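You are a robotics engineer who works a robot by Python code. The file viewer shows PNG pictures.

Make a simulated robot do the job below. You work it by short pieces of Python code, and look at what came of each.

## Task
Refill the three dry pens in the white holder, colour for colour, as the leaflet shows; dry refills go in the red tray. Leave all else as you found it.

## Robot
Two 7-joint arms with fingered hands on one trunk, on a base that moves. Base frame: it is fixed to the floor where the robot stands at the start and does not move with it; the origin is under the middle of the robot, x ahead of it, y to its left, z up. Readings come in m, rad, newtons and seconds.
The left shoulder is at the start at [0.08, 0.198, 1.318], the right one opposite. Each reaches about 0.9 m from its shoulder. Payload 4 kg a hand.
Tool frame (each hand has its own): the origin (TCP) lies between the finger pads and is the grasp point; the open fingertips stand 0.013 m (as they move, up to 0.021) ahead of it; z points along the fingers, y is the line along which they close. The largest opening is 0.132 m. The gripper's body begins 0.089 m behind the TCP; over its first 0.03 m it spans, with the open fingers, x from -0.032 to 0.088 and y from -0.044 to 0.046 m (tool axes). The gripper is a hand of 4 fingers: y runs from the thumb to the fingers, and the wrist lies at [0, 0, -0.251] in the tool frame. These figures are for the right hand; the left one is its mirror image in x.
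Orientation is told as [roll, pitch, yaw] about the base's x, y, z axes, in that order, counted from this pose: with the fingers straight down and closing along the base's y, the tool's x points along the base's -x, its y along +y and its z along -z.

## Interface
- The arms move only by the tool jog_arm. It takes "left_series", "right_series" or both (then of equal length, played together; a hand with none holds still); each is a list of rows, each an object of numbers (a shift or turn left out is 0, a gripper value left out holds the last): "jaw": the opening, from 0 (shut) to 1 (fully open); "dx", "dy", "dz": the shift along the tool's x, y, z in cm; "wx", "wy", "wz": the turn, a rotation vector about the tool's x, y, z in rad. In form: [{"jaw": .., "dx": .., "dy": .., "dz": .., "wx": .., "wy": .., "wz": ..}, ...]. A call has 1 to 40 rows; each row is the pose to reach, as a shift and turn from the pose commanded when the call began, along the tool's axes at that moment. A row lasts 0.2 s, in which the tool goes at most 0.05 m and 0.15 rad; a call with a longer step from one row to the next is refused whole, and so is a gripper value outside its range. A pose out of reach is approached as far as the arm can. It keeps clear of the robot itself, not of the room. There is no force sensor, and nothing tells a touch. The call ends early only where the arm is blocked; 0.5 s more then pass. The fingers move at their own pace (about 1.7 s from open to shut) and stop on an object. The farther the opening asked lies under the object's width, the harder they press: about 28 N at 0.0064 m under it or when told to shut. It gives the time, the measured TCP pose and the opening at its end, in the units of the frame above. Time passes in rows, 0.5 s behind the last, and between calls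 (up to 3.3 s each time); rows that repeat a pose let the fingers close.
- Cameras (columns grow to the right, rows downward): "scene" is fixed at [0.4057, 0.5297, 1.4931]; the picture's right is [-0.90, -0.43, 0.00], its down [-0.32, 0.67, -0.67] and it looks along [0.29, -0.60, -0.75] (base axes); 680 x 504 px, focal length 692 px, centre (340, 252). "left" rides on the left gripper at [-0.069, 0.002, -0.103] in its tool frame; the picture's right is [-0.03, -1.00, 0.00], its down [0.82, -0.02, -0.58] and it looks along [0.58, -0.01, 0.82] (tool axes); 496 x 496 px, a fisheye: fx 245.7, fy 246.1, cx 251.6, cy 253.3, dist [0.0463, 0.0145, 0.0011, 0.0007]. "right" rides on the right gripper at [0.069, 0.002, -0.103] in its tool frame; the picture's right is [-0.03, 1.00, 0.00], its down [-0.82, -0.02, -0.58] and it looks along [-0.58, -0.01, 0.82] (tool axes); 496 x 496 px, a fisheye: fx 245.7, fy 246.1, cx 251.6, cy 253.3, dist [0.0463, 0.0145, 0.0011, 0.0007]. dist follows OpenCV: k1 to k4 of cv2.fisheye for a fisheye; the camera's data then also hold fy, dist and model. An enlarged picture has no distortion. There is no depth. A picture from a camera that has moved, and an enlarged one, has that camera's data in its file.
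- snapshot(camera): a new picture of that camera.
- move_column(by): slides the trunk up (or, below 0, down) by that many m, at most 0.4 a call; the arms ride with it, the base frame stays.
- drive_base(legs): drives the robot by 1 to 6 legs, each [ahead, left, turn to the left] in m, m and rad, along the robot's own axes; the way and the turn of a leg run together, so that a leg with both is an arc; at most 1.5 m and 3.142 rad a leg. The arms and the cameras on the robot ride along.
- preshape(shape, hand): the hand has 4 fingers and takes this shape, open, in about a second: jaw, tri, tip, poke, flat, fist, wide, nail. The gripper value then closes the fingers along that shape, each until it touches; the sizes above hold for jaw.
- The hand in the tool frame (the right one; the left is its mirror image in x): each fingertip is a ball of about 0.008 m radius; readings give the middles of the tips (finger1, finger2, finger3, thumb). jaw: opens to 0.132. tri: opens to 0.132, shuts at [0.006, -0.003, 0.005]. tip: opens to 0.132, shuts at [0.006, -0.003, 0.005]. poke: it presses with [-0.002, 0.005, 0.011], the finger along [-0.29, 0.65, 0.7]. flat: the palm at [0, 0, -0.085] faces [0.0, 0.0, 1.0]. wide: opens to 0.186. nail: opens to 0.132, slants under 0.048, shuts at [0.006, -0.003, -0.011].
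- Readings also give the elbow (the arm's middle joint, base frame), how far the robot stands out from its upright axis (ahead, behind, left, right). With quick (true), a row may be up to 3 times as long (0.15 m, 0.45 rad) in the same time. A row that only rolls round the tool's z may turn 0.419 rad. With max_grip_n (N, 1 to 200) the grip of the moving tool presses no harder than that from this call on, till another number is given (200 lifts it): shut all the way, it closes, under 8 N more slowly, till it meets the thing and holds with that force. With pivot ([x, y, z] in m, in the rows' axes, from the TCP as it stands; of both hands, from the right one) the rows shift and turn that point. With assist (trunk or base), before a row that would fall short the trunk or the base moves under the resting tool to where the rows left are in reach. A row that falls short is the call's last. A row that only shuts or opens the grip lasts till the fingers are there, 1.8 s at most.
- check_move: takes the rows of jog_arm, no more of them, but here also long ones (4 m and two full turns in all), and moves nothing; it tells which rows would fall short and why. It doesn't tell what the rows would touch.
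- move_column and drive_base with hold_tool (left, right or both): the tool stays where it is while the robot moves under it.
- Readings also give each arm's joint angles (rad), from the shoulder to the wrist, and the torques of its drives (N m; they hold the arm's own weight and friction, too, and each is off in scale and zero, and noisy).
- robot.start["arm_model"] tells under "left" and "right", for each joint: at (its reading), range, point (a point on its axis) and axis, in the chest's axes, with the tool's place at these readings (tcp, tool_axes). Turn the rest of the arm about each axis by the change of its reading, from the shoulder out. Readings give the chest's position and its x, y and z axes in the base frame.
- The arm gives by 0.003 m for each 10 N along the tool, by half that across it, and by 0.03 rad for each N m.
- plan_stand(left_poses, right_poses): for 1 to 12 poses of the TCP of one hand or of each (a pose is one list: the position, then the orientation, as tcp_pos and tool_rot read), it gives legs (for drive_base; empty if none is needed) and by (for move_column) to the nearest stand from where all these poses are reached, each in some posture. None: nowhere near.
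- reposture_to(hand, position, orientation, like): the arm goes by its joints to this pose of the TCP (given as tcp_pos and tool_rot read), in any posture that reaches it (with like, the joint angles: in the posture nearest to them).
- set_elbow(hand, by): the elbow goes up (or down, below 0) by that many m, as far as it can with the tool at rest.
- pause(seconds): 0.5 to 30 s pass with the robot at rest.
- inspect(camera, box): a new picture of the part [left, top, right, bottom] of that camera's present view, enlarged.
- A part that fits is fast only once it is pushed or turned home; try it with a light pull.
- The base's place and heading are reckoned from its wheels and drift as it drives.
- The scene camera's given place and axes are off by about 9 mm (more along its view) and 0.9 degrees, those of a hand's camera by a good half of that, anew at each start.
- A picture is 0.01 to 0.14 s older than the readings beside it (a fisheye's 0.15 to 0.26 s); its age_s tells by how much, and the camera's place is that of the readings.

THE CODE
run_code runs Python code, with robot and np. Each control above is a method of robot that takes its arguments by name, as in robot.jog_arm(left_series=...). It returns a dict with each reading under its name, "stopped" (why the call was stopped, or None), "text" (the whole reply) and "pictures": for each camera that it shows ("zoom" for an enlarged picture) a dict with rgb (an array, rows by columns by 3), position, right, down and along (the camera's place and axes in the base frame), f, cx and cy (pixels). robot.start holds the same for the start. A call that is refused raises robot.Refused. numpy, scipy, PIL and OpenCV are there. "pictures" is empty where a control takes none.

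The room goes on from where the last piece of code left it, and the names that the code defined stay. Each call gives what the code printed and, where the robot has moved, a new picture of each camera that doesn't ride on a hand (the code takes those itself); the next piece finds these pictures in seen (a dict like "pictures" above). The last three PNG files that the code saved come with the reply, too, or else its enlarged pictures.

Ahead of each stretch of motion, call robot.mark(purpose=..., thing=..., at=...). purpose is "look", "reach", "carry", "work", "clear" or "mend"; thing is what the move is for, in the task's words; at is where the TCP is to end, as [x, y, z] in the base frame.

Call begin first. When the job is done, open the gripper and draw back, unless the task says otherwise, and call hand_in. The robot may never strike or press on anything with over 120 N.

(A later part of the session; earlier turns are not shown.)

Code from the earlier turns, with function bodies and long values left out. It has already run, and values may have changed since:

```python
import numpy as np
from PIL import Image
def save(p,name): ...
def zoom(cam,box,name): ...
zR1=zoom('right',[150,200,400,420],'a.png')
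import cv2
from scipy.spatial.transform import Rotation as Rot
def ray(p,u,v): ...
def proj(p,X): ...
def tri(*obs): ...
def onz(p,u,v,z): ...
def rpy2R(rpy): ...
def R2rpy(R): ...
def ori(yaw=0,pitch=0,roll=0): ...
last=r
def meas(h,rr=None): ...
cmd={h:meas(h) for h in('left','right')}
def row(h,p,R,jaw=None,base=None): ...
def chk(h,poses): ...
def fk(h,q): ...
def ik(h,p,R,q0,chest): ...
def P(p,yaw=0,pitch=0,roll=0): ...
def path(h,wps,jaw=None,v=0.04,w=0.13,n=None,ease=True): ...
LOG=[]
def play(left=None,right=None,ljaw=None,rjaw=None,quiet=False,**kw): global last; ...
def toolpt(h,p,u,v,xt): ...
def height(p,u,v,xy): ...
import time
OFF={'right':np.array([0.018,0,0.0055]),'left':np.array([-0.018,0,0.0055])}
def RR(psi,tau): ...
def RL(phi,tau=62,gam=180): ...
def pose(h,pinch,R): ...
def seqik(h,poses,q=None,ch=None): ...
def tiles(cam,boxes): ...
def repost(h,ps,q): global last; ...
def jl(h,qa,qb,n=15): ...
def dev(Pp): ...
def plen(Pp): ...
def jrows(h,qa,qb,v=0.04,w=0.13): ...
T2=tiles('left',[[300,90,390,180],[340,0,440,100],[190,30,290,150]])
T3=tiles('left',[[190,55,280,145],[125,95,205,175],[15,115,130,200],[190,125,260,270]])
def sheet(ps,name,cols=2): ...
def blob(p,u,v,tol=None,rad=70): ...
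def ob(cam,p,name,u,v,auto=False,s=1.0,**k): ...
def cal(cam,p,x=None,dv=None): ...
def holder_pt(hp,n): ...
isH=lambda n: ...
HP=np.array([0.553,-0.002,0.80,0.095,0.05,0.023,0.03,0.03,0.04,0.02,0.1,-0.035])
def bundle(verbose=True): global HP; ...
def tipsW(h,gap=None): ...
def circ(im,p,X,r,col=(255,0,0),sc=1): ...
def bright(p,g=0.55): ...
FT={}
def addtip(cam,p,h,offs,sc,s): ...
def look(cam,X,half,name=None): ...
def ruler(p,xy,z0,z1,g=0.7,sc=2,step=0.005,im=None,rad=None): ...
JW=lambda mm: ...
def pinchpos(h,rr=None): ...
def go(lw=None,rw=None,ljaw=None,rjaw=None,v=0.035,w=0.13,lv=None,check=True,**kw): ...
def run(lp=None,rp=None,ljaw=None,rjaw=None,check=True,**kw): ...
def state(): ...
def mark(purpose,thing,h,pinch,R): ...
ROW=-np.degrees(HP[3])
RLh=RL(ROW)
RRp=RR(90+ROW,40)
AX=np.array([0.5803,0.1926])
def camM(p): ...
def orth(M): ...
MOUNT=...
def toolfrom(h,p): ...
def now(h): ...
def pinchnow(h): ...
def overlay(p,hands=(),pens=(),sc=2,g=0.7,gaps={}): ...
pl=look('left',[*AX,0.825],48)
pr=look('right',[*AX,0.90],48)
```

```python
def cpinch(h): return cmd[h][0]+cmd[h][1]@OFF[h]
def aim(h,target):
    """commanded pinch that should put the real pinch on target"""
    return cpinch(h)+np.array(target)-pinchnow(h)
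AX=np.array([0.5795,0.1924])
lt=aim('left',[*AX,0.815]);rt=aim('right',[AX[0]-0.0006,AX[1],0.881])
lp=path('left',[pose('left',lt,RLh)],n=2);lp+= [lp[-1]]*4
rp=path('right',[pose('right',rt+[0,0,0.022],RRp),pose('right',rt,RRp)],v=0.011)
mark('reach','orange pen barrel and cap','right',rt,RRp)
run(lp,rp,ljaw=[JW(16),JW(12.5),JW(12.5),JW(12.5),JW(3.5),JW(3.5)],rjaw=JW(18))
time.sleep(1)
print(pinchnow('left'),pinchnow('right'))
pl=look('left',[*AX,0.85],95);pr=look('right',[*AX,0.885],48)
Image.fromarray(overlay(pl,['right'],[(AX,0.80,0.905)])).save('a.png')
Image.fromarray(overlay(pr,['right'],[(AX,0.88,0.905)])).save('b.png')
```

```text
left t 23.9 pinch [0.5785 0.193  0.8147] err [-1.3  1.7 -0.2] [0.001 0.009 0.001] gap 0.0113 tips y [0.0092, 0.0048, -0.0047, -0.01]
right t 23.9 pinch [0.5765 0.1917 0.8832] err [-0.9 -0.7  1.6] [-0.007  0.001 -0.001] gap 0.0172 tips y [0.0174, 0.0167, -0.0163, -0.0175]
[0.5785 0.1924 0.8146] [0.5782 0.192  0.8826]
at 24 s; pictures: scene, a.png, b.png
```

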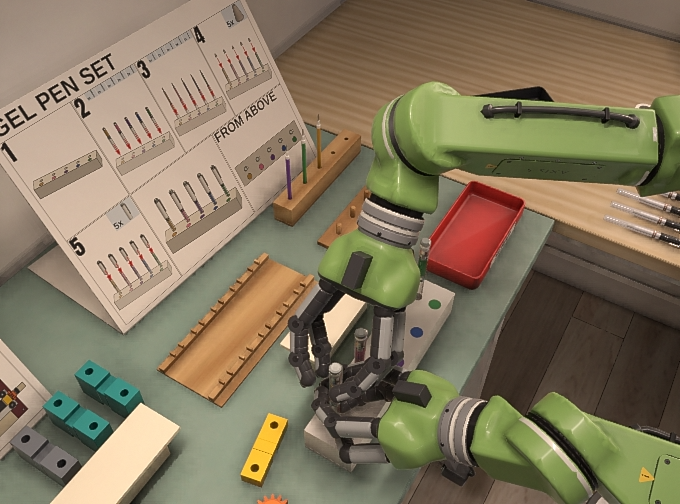

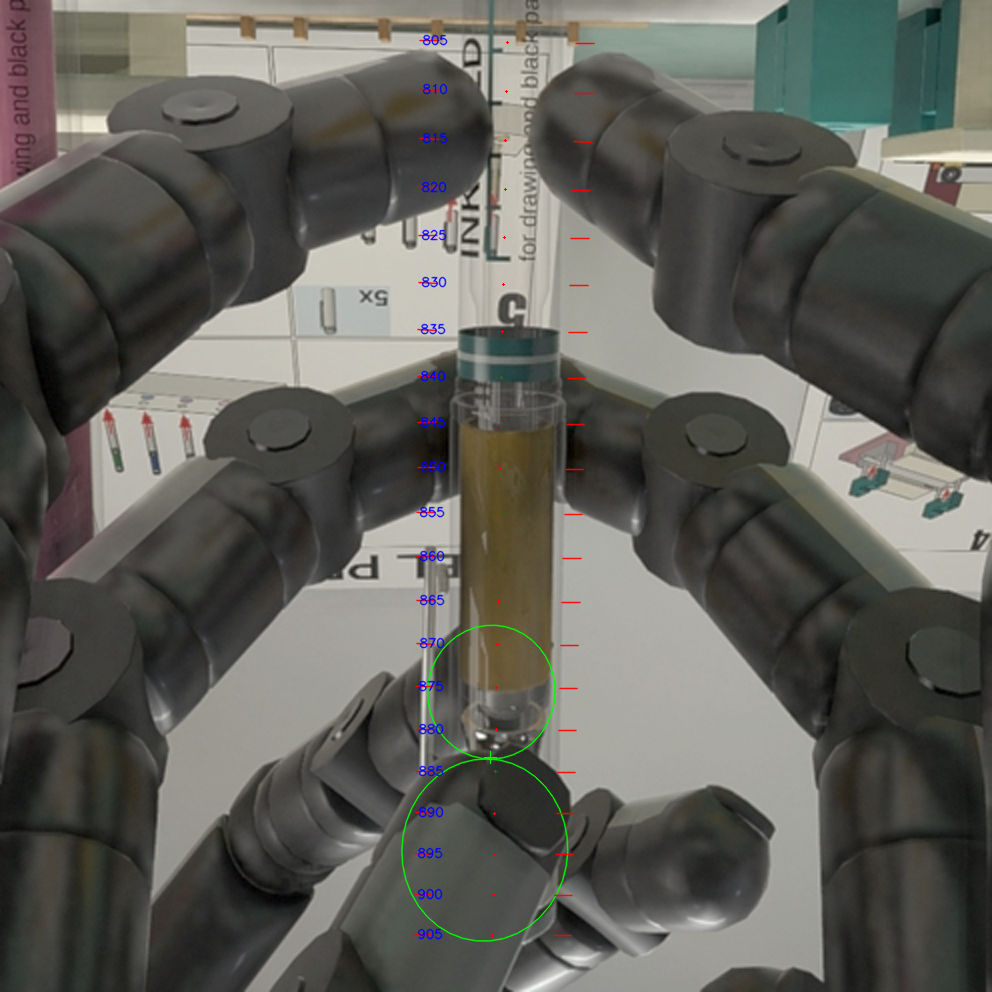

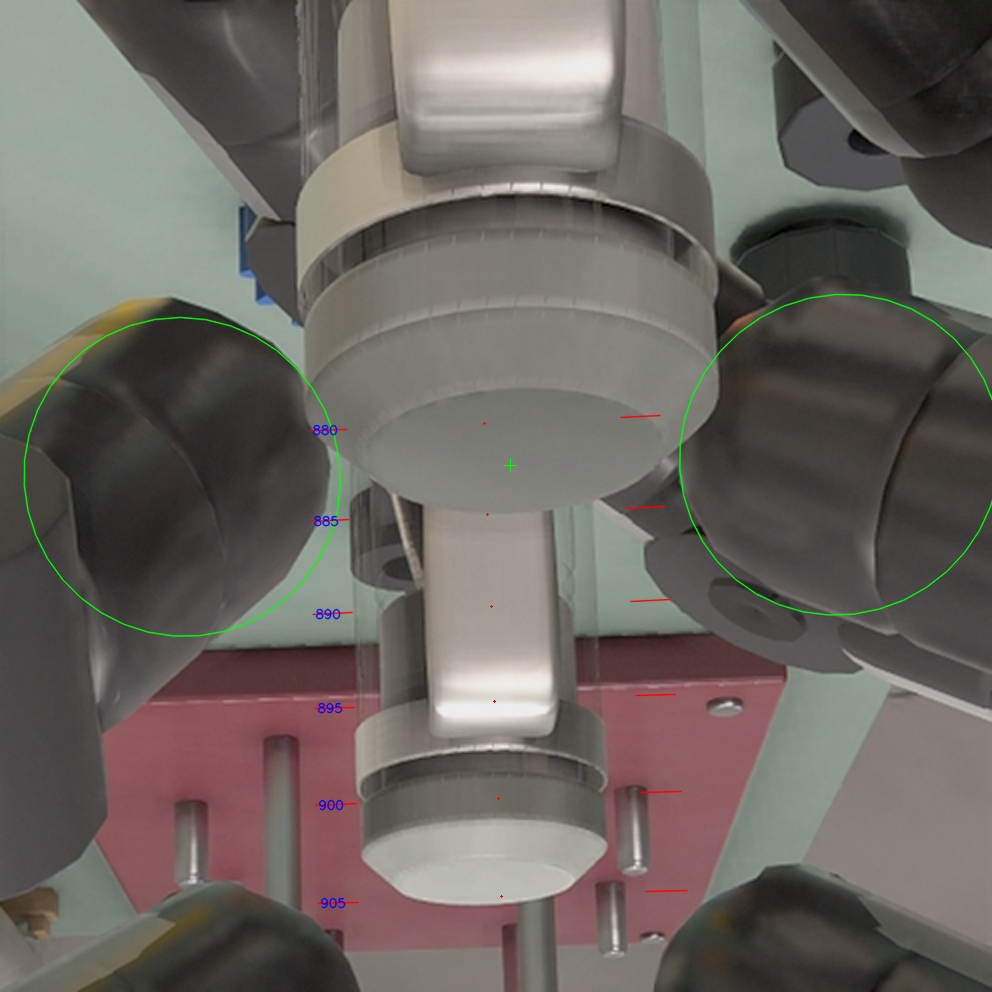

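```python
print(last['text'])
pl=look('left',[*AX,0.818],42)
ps=look('scene',[*AX,0.83],42)
Image.fromarray(overlay(pl,[],[(AX,0.80,0.84)])).save('a.png')
Image.fromarray(overlay(ps,[],[(AX,0.80,0.90)],sc=1.5)).save('b.png')
```

```text
time: 23.9
left_tcp_pos: [0.5822, 0.1927, 0.8331]
left_tool_rot: [-0.001, 1.073, 3.059]
left_finger_gap: 0.0113
left_shape: tip
left_fingertips: [[-0.0183, 0.0092, 0.0027], [0.0179, 0.0048, 0.0007], [0.0183, -0.0047, 0.0025], [-0.0197, -0.01, 0.0031]]
left_joint angles: [0.044, -0.482, 0.597, 1.414, 0.386, -0.545, -1.714]
left_joint torques: [-0.74, 5.43, 13.25, 11.07, 0.29, 1.23, -0.03]
left_elbow: [0.0574, 0.197, 1.0035]
right_tcp_pos: [0.5774, 0.202, 0.8989]
right_tool_rot: [0.001, -0.691, 1.487]
right_finger_gap: 0.0172
right_shape: tri
right_fingertips: [[0.0183, 0.0174, 0.0054], [-0.0184, 0.0167, 0.0053], [-0.0182, -0.0163, 0.005], [0.0175, -0.0175, 0.0056]]
right_joint angles: [-0.457, 0.431, 0.597, 0.62, 1.059, -1.546, -2.21]
right_joint torques: [-0.19, 19.02, 12.65, 6.96, 0.65, 0.47, -0.05]
right_elbow: [0.2895, -0.0948, 1.1028]
left joints allow a turn about the tool's z of: [1.222, -5.76]
right joints allow a turn about the tool's z of: [5.411, -0.873]
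trunk travel left (down, up): [-0.723, 0.117]
robot x, y, heading: [0.0005, -0.0003, -0.001]
stands out: [0.635, 0.275, 0.275, 0.287]
chest position: [0.002, 0.0011, 1.3124]
chest axes: [[1.0, 0.0001, -0.0016], [-0.0001, 1.0, -0.0009], [0.0016, 0.0009, 1.0]]
at 24 s; pictures: a.png, b.png
```

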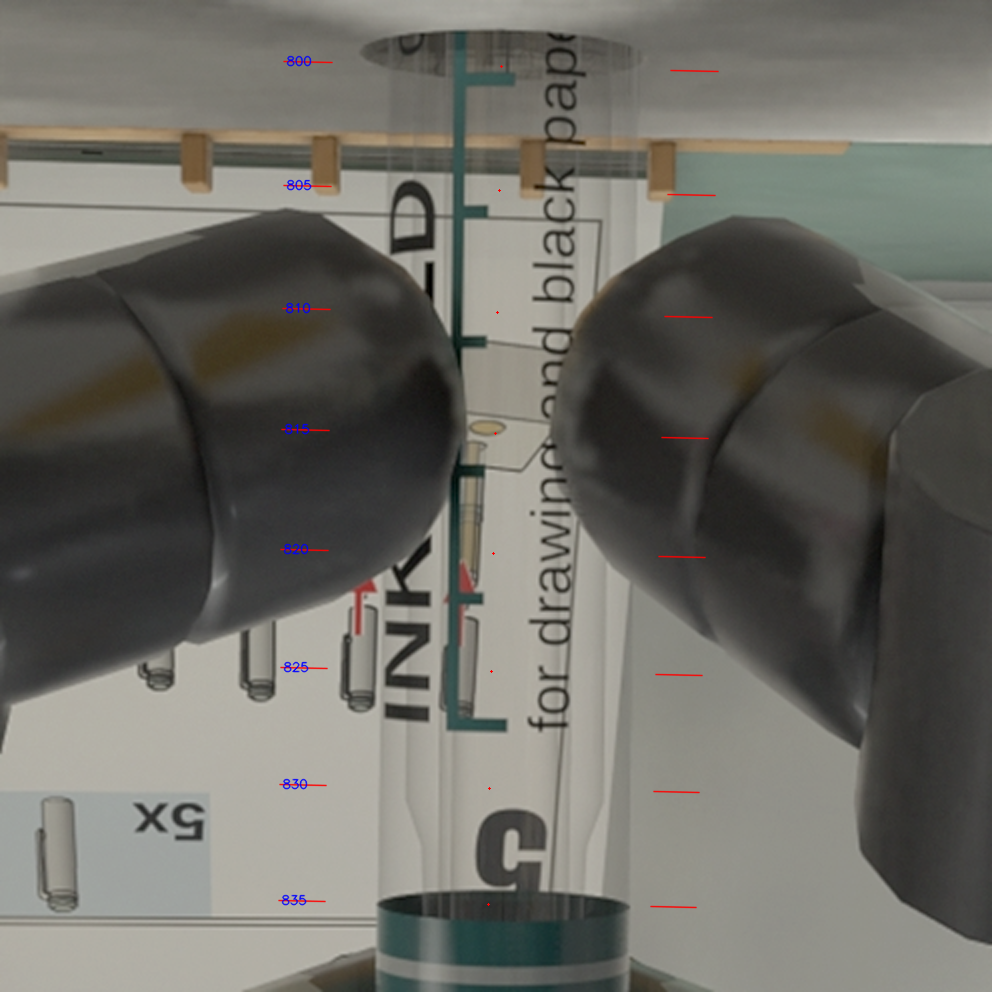

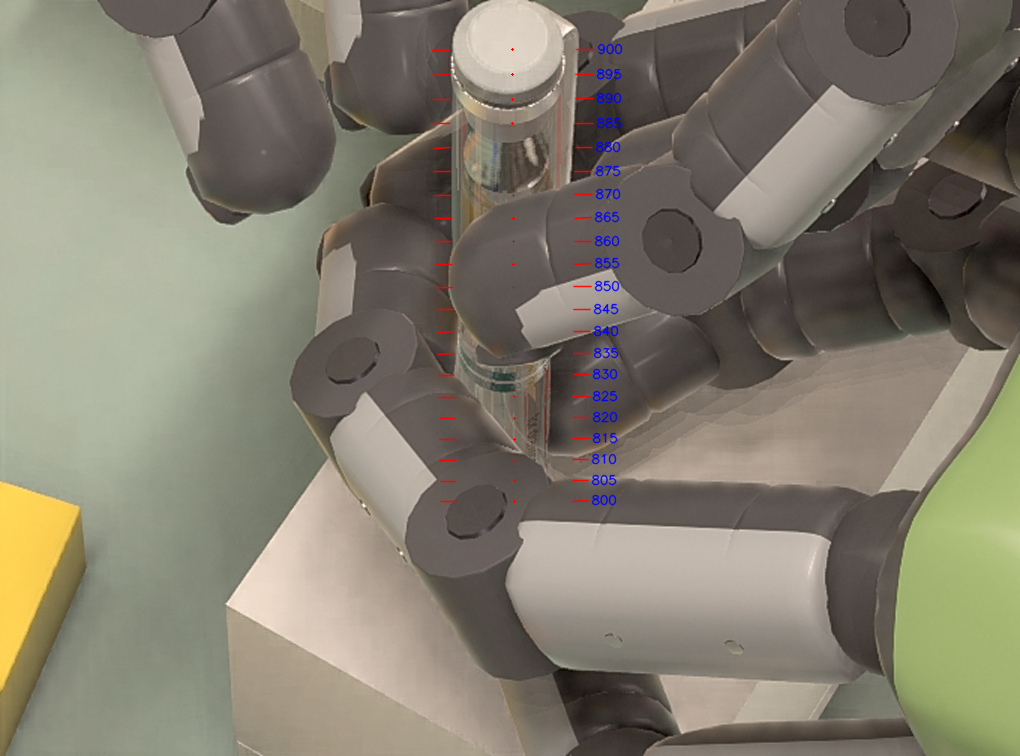

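```python
OFF={'right':np.array([0.018,0,0.0025]),'left':np.array([-0.018,0,0.0025])}
AX=np.array([0.5798,0.1925])
print(pinchnow('left'),pinchnow('right'))
lt=aim('left',[AX[0]+0.0005,AX[1],0.8135]);rt=aim('right',[AX[0],AX[1],0.882])
l0=cmd['left'];l1=pose('left',lt,RLh)
mark('mend','orange pen barrel','left',lt,RLh)
run([l0,l0,l1,l1,l1,l1,l1],path('right',[pose('right',rt,RRp)],n=2),ljaw=[JW(14)]*5+[JW(4)]*2)
time.sleep(1)
print(last['left_fingertips'])
print(pinchnow('left'),pinchnow('right'))
pl=look('left',[*AX,0.85],95);pr=look('right',[*AX,0.885],48)
Image.fromarray(overlay(pl,['right'],[(AX,0.80,0.905)])).save('a.png')
Image.fromarray(overlay(pr,['right'],[(AX,0.88,0.905)])).save('b.png')
```

```text
[0.5759 0.1926 0.816 ] [0.5781 0.1901 0.8849]
left t 26.7 pinch [0.5857 0.1925 0.8158] err [3.9 1.1 2.1] [-0.    -0.005  0.003] gap 0.0022 tips y [0.0039, 0.0072, -0.0063, -0.0073]
right t 26.7 pinch [0.5779 0.1928 0.8814] err [-1.1 -0.1  0.4] [-0.004  0.004 -0.   ] gap 0.0175 tips y [0.0174, 0.0167, -0.0163, -0.0175]
[[-0.0183, 0.0039, 0.0031], [0.0185, 0.0072, 0.0041], [0.0181, -0.0063, 0.0042], [-0.018, -0.0073, 0.0037]]
[0.5845 0.1922 0.8169] [0.58   0.1925 0.881 ]
at 27 s; pictures: scene, a.png, b.png
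```

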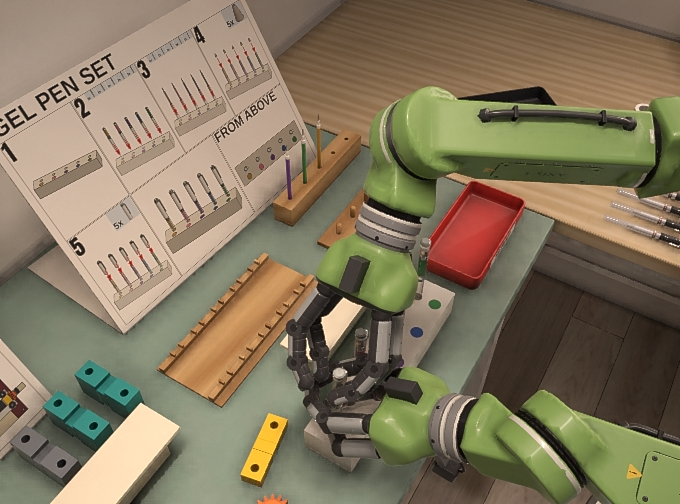

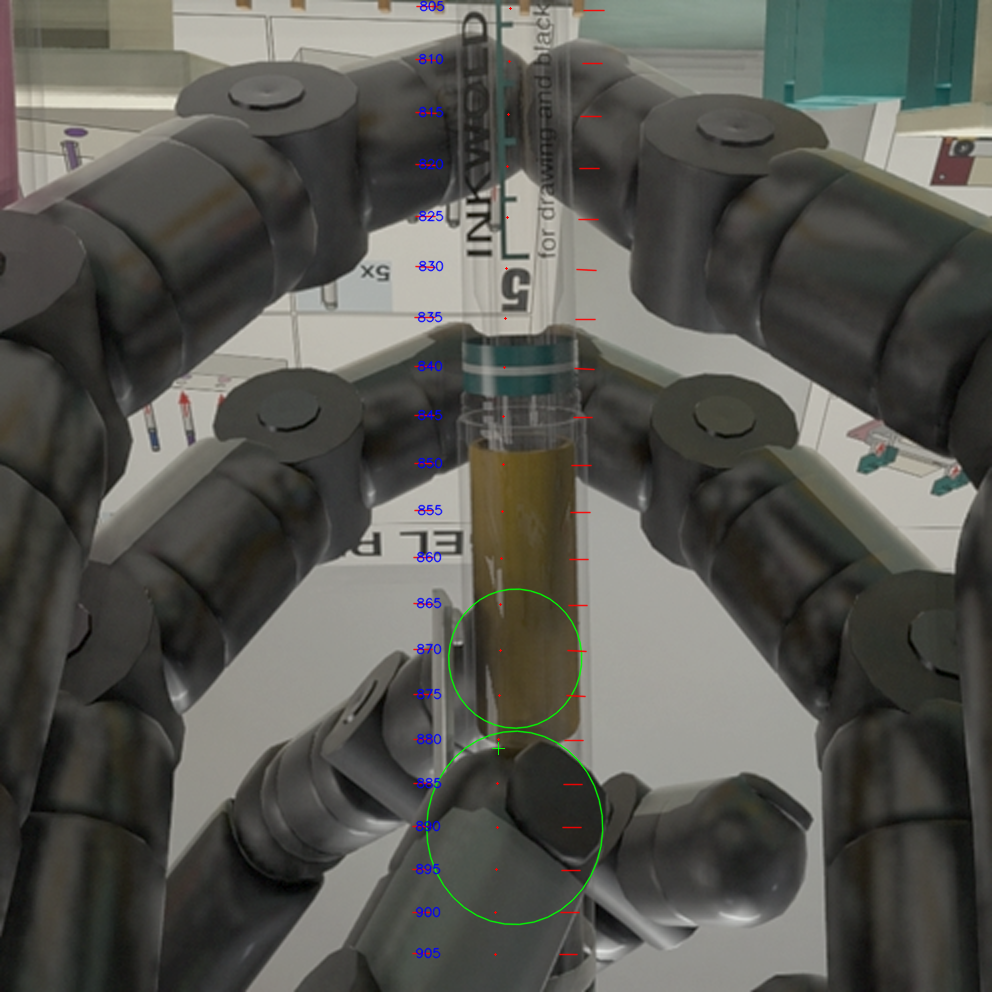

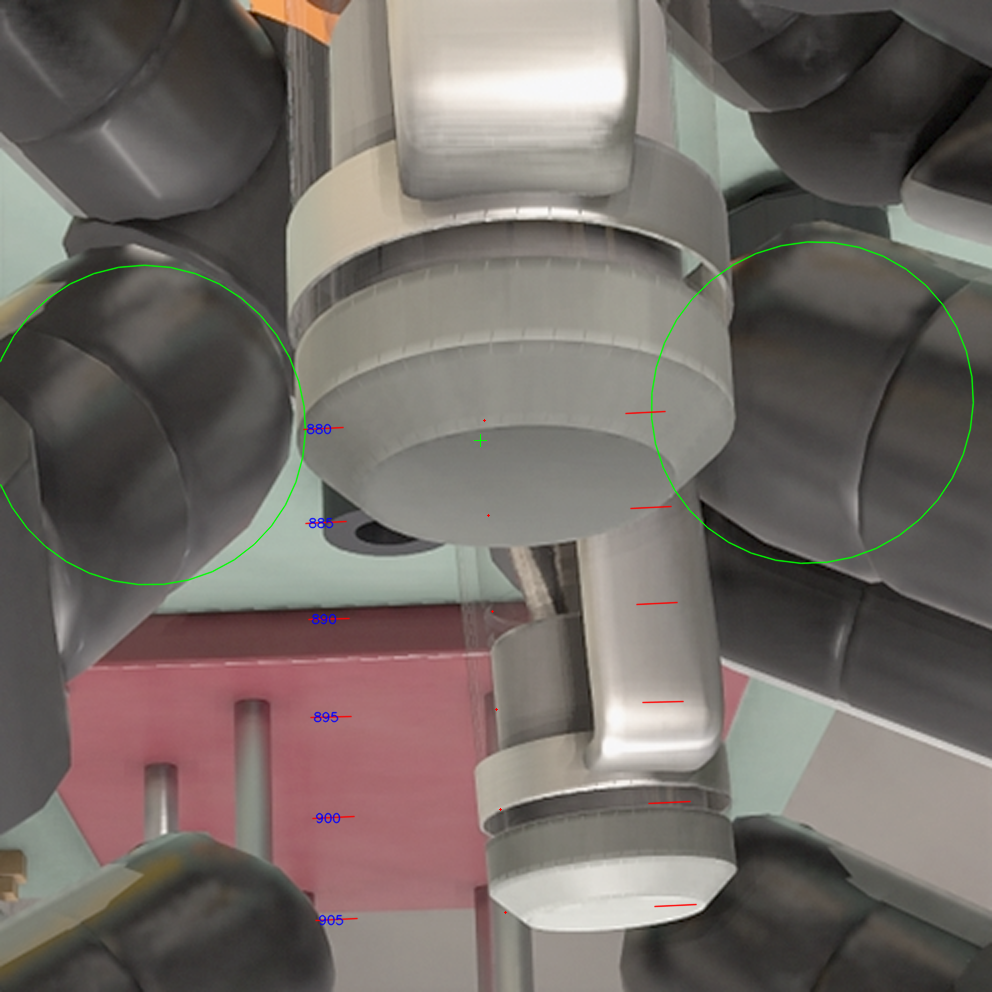

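```python
ps0=look('scene',[0.57,0.12,0.82],100)
mark('mend','orange pen barrel','left',cpinch('left'),RLh)
run([cmd['left']],None,ljaw=JW(15))
time.sleep(1)
print(last['left_fingertips'])
print(pinchnow('left'),pinchnow('right'))
pl=look('left',[*AX,0.84],80);pr=look('right',[*AX,0.885],48)
Image.fromarray(overlay(pl,['left'],[(AX,0.80,0.905)])).save('a.png')
Image.fromarray(overlay(pr,['right'],[(AX,0.88,0.905)])).save('b.png')
ps=look('scene',[0.57,0.12,0.82],100)
im=overlay(ps,[],[],sc=1.5)
for n in('cFm','cFp','cBp','cBm','d0','d1','d2','d3','d4'):
    cv2.drawMarker(im,tuple(np.round(proj(cal('scene',ps),holder_pt(HP,n))*1.5).astype(int)),(255,0,0),cv2.MARKER_CROSS,10,1)
Image.fromarray(im).save('c.png')
```

```text
left t 28.3 pinch [0.5832 0.1916 0.8144] err [1.5 0.2 0.7] [-0.003  0.001 -0.001] gap 0.0132 tips y [0.0153, 0.0154, -0.0148, -0.0151]
right t 28.3 pinch [0.5792 0.1926 0.8824] err [ 0.2 -0.3  1.4] [-0.004  0.003 -0.001] gap 0.0175 tips y [0.0159, 0.0167, -0.0163, -0.0175]
[[-0.0179, 0.0153, 0.005], [0.0183, 0.0154, 0.0062], [0.018, -0.0148, 0.005], [-0.0177, -0.0151, 0.0062]]
[0.5819 0.1927 0.8138] [0.5797 0.1936 0.8817]
at 28 s; pictures: scene, a.png, b.png, c.png
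```

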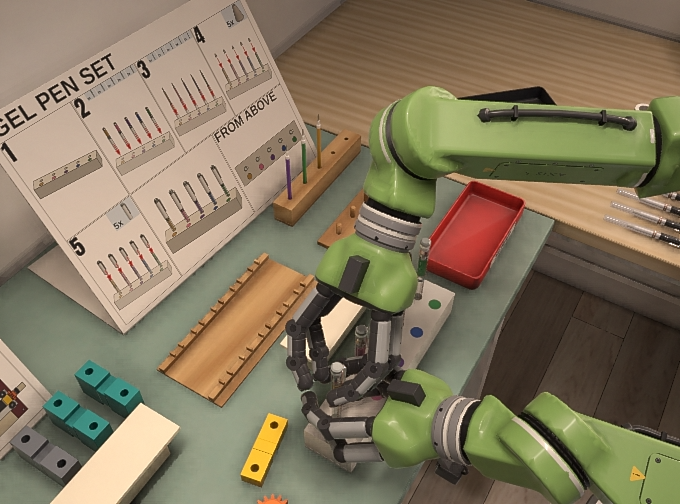

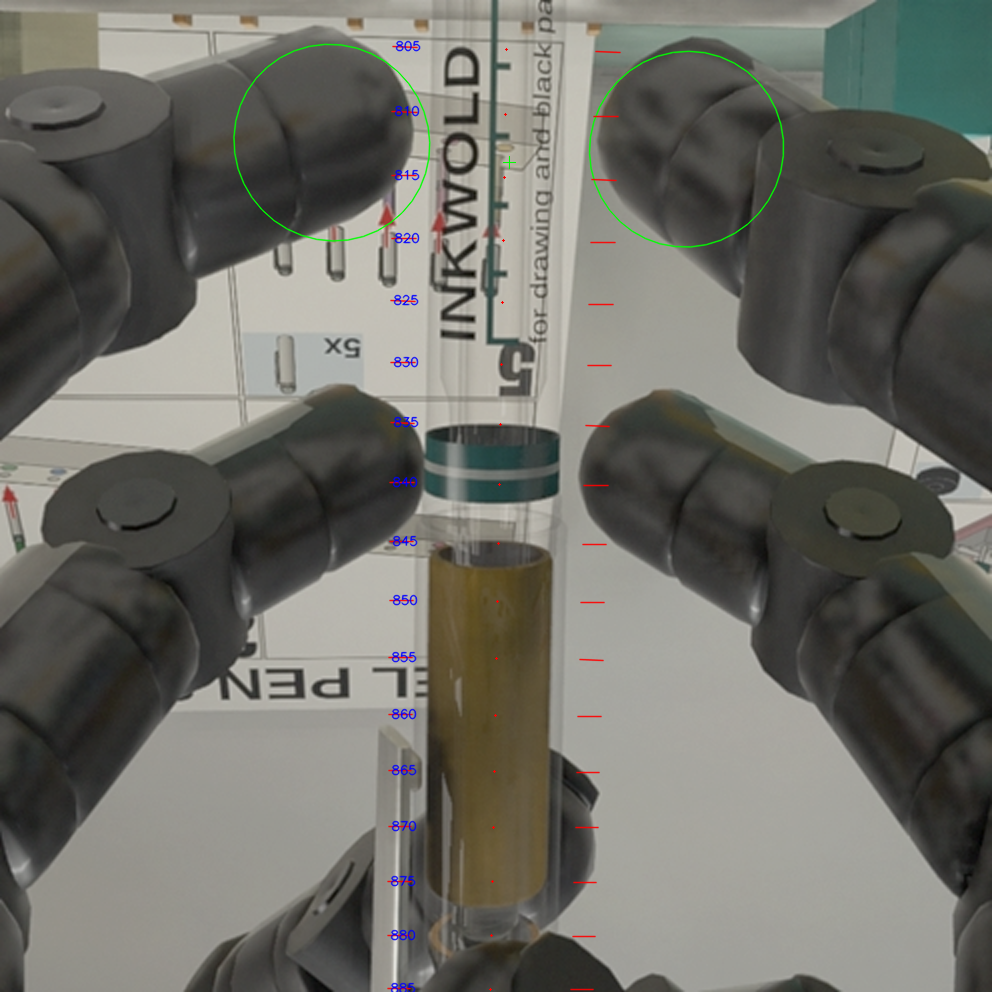

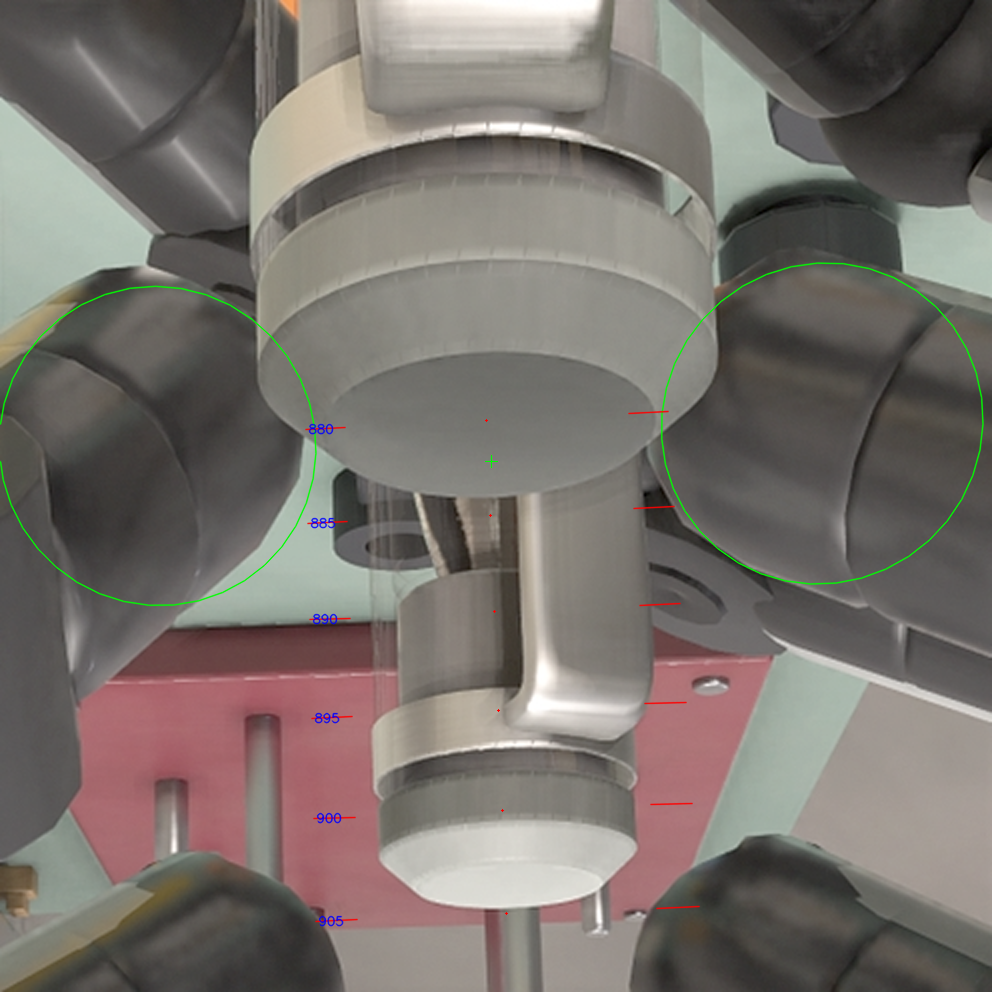

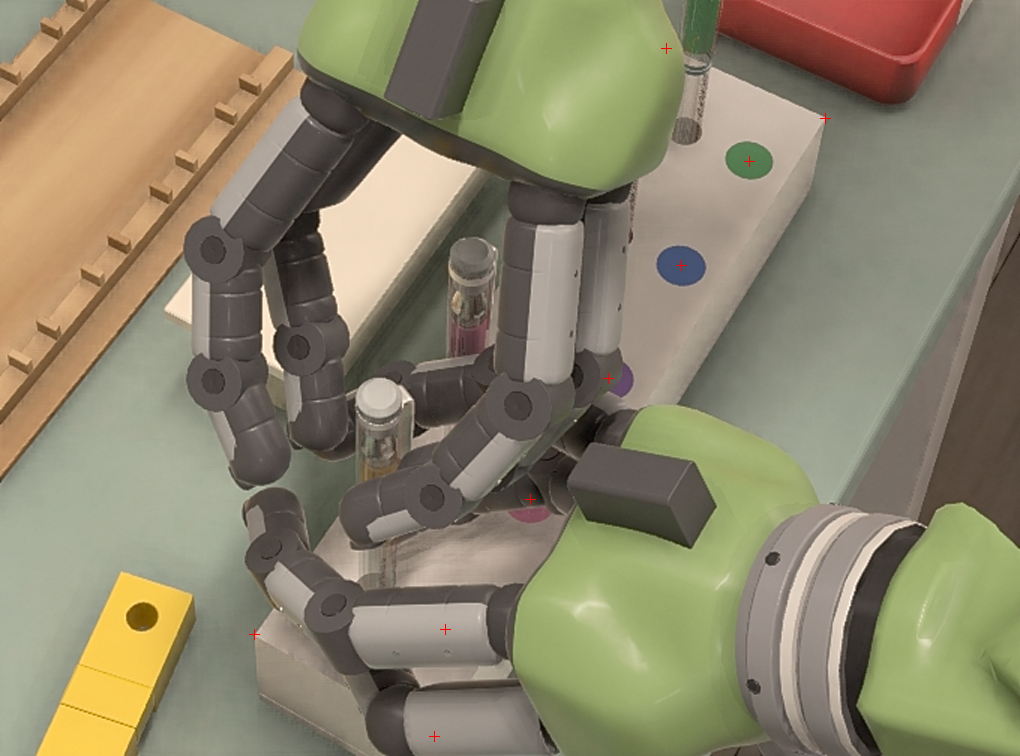

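```python
OFF={'right':np.array([0.018,0,0.005]),'left':np.array([-0.018,0,0.005])}
print(pinchnow('left'))
lt=aim('left',[AX[0],AX[1],0.8135])
l1=pose('left',lt,RLh)
mark('reach','orange pen barrel','left',lt,RLh)
run([l1,l1,l1,l1,l1,l1],None,ljaw=[JW(15),JW(15),JW(11.5),JW(11.5),JW(7.5),JW(7.5)])
time.sleep(1)
print(last['left_fingertips'])
print(pinchnow('left'),pinchnow('right'))
pl=look('left',[*AX,0.83],60);pr=look('right',[*AX,0.885],48)
Image.fromarray(overlay(pl,['left'],[(AX,0.80,0.905)])).save('a.png')
Image.fromarray(overlay(pr,['right'],[(AX,0.88,0.905)])).save('b.png')
```

```text
[0.5841 0.1925 0.8126]
left t 30.2 pinch [0.5809 0.1913 0.8128] err [ 1.3  0.1 -0.7] [-0.002 -0.001 -0.003] gap 0.0077 tips y [0.0111, 0.0064, -0.0058, -0.0104]
right t 30.2 pinch [0.5794 0.1942 0.8804] err [ 0.2 -0.3  1.4] [-0.004  0.003 -0.001] gap 0.0175 tips y [0.0168, 0.0167, -0.0163, -0.0175]
[[-0.0175, 0.0111, 0.005], [0.018, 0.0064, 0.0032], [0.018, -0.0058, 0.0028], [-0.0187, -0.0104, 0.0051]]
[0.5802 0.1928 0.8135] [0.5798 0.1952 0.8799]
at 30 s; pictures: scene, a.png, b.png
```

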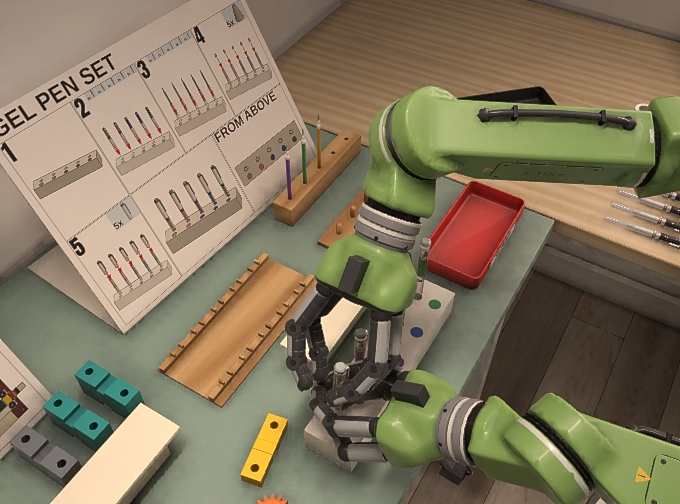

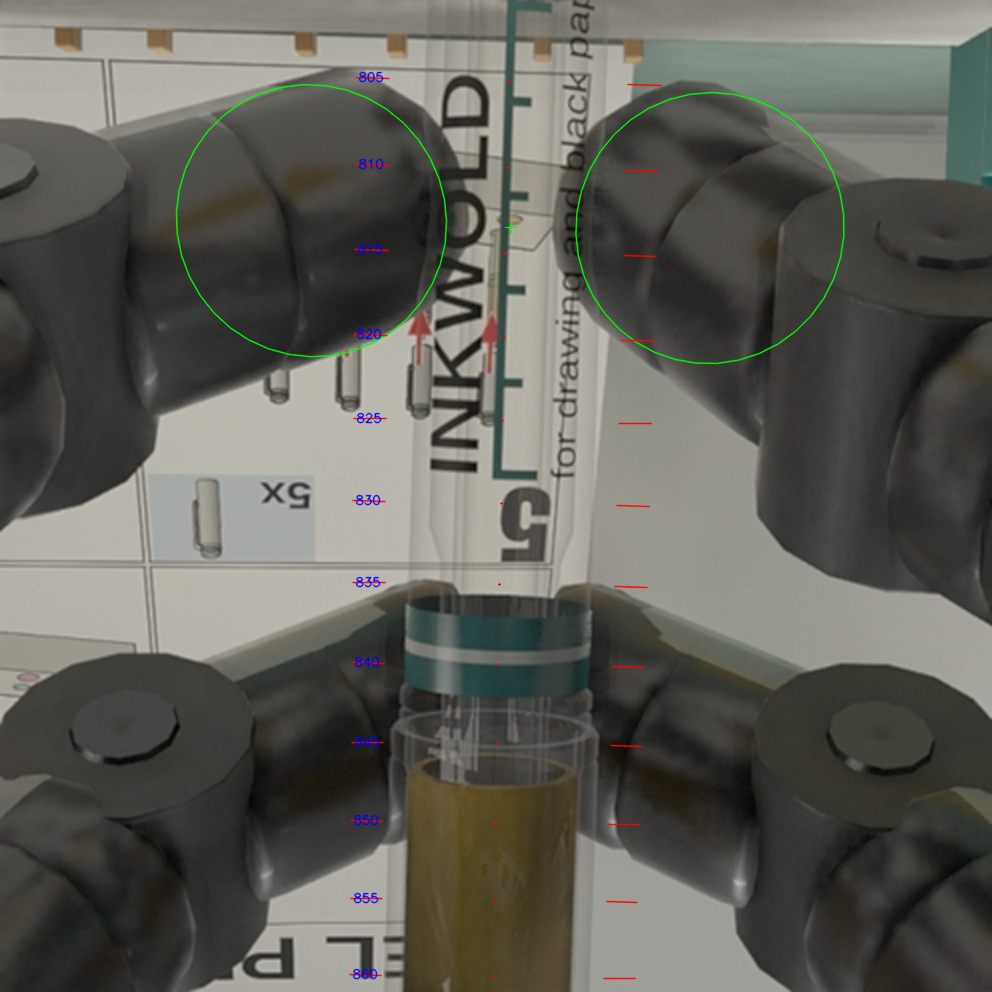

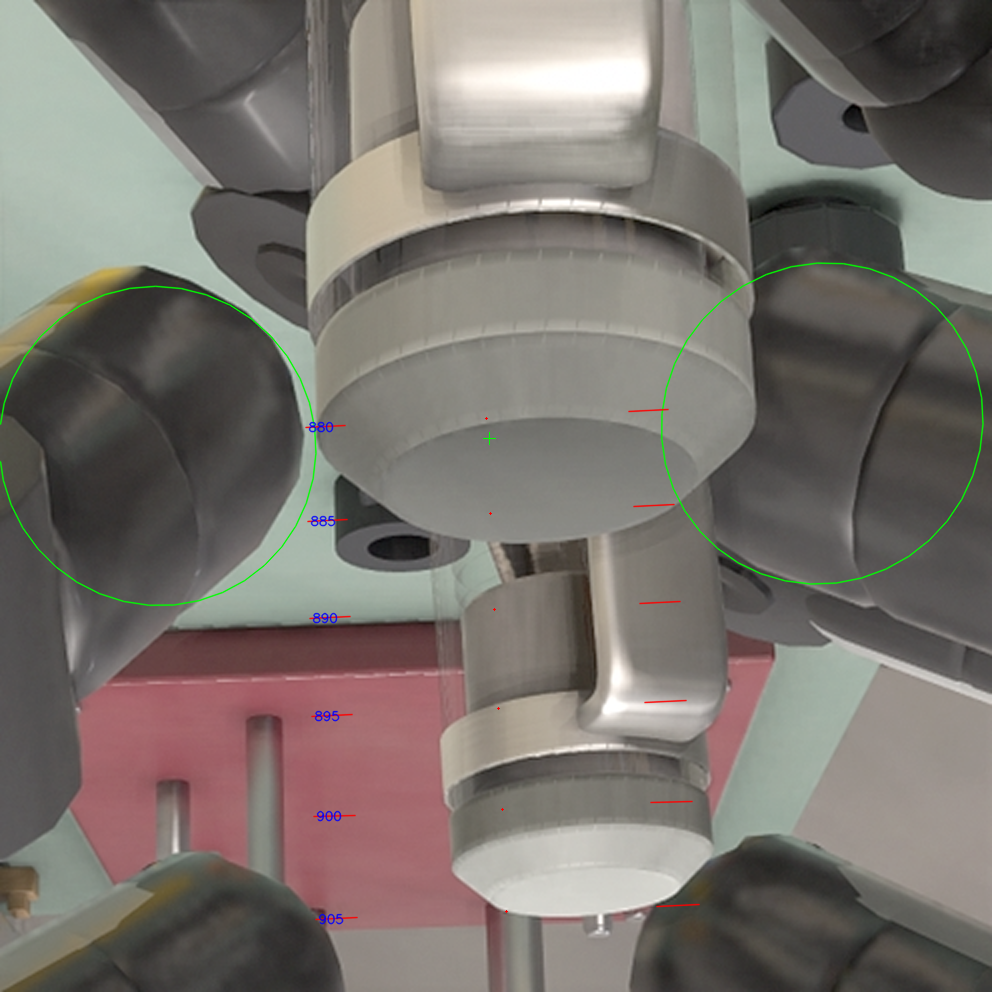

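```python
rt=aim('right',[AX[0],0.1922,0.881])
r1=pose('right',rt,RRp)
mark('reach','orange pen cap','right',rt,RRp)
run(None,[r1]*6,rjaw=[JW(17.5),JW(17.5),JW(13.5),JW(13.5),JW(8.5),JW(8.5)])
time.sleep(1)
print(last['right_fingertips'])
print(pinchnow('left'),pinchnow('right'))
pl=look('left',[*AX,0.86],75);pr=look('right',[*AX,0.885],48)
Image.fromarray(overlay(pl,['right'],[(AX,0.80,0.905)])).save('a.png')
Image.fromarray(overlay(pr,['right'],[(AX,0.88,0.905)])).save('b.png')
```

```text
left t 32.1 pinch [0.5807 0.1913 0.8127] err [ 1.1  0.1 -0.8] [-0.002 -0.001 -0.001] gap 0.0085 tips y [0.0124, 0.0081, -0.0078, -0.0129]
right t 32.1 pinch [0.5789 0.1917 0.8806] err [-0.2  0.1  0.5] [-0.002  0.002 -0.001] gap 0.0106 tips y [0.012, 0.0062, -0.0062, -0.0111]
[[0.0184, 0.012, 0.0042], [-0.0183, 0.0062, 0.0032], [-0.0182, -0.0062, 0.0029], [0.0182, -0.0111, 0.004]]
[0.5799 0.1927 0.8134] [0.5797 0.1929 0.8811]
at 32 s; pictures: scene, a.png, b.png
```

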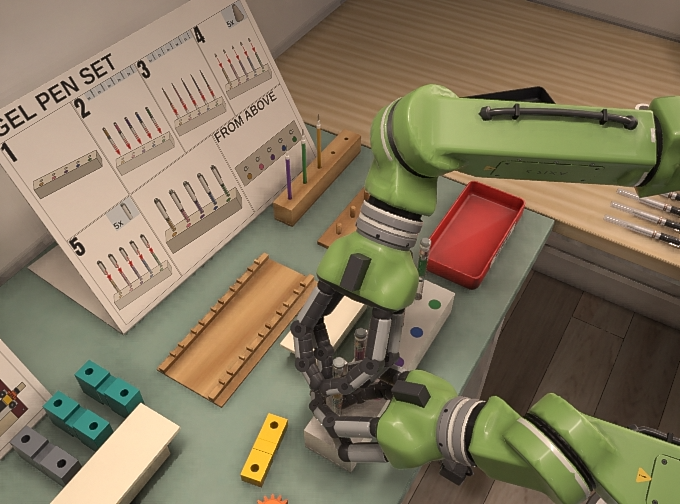

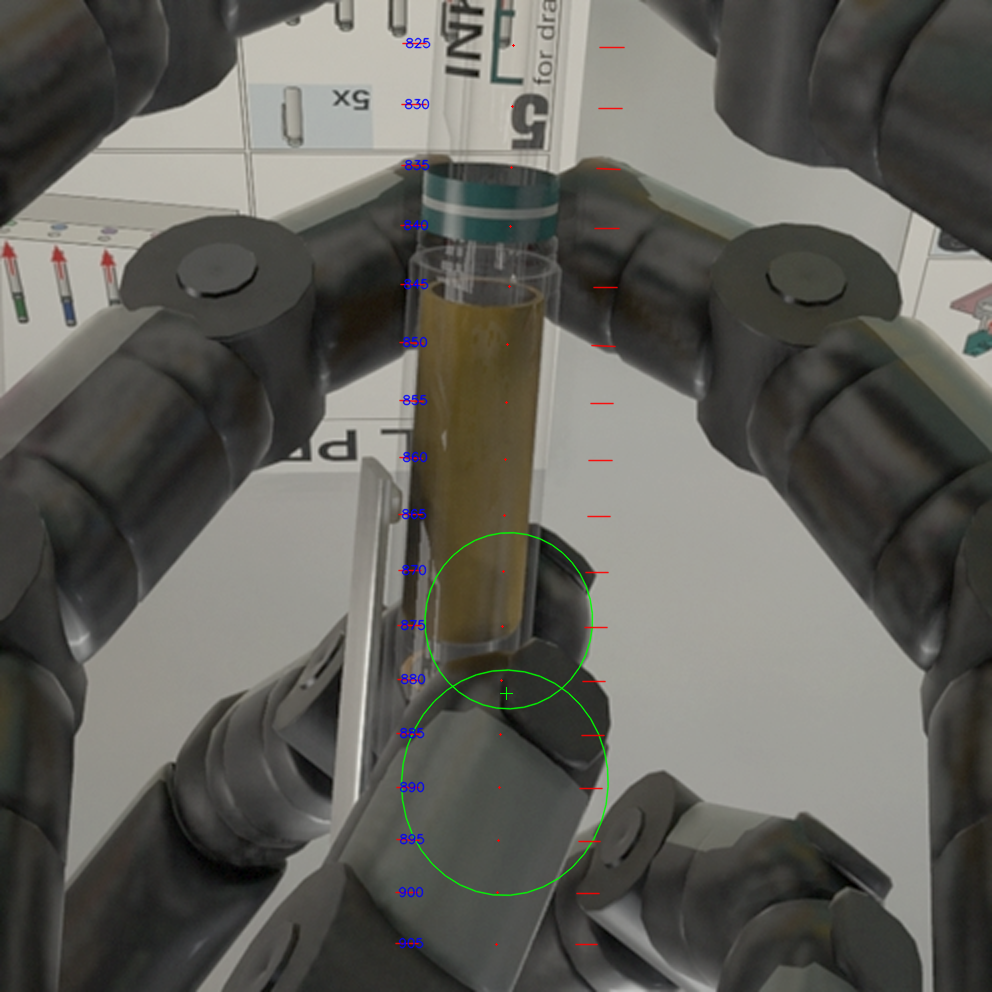

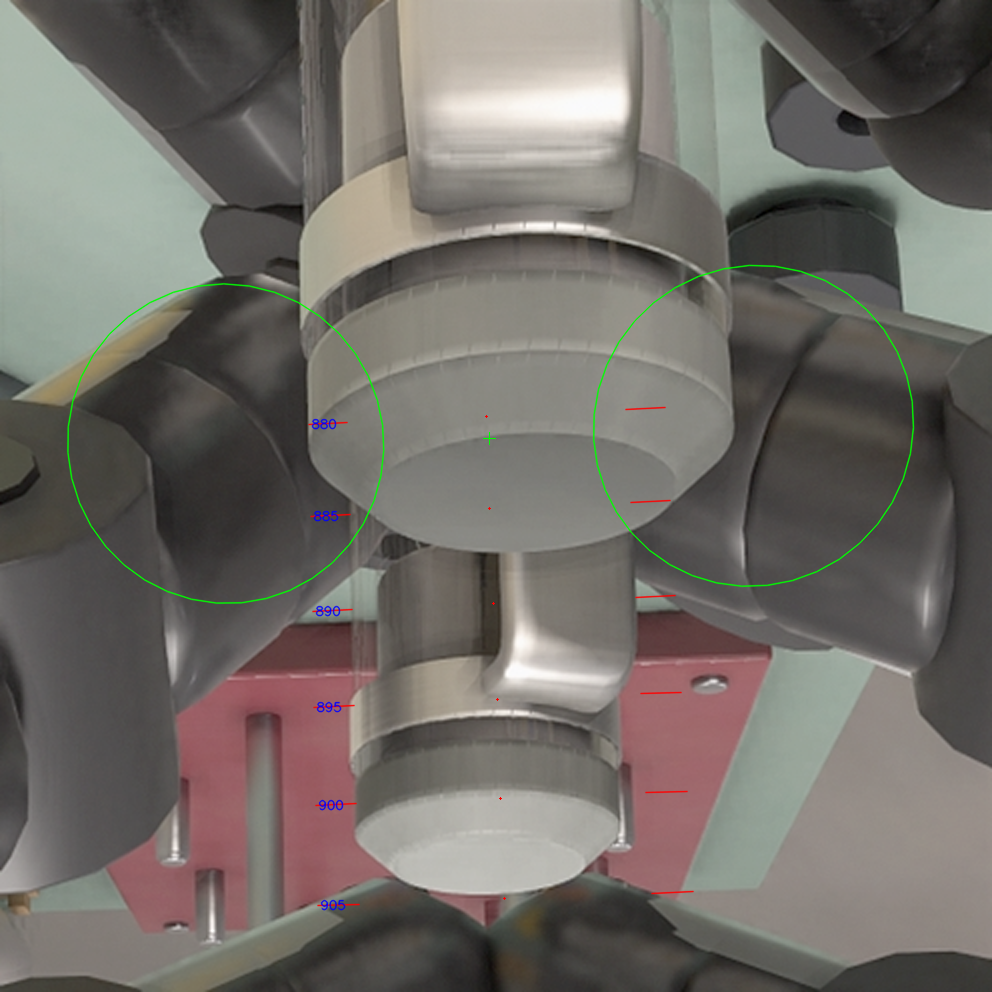

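```python
rt=aim('right',[AX[0],0.1912,0.881])
r1=pose('right',rt,RRp)
mark('mend','orange pen cap','right',rt,RRp)
run(None,[cmd['right'],r1,r1],rjaw=JW(15.5))
time.sleep(1)
print(last['left_fingertips'],last['right_fingertips'])
print(pinchnow('left'),pinchnow('right'))
def two(xy,zl=0.86,zr=0.885,hl=75,hr=48,hands=('right',)):
    pl=look('left',[*xy,zl],hl);pr=look('right',[*xy,zr],hr)
    Image.fromarray(overlay(pl,hands,[(xy,0.80,0.905)])).save('a.png')
    Image.fromarray(overlay(pr,hands,[(xy,0.87,0.905)])).save('b.png')
    return pl,pr
pl,pr=two(AX)
```

```text
left t 33.6 pinch [0.5805 0.1913 0.8127] err [ 0.9  0.1 -0.8] [-0.002  0.     0.001] gap 0.0086 tips y [0.013, 0.0083, -0.0106, -0.0129]
right t 33.6 pinch [0.5798 0.1895 0.8809] err [ 0.6 -0.4  0.9] [-0.004  0.003 -0.001] gap 0.0123 tips y [0.0141, 0.009, -0.0088, -0.0135]
[[-0.0176, 0.013, 0.0054], [0.0173, 0.0083, 0.0052], [0.0181, -0.0106, 0.0047], [-0.0177, -0.0129, 0.0048]] [[0.0174, 0.0141, 0.0057], [-0.0178, 0.009, 0.0033], [-0.0184, -0.0088, 0.0029], [0.0176, -0.0135, 0.0053]]
[0.5798 0.1928 0.8134] [0.579  0.1917 0.8796]
at 34 s; pictures: scene, a.png, b.png
```

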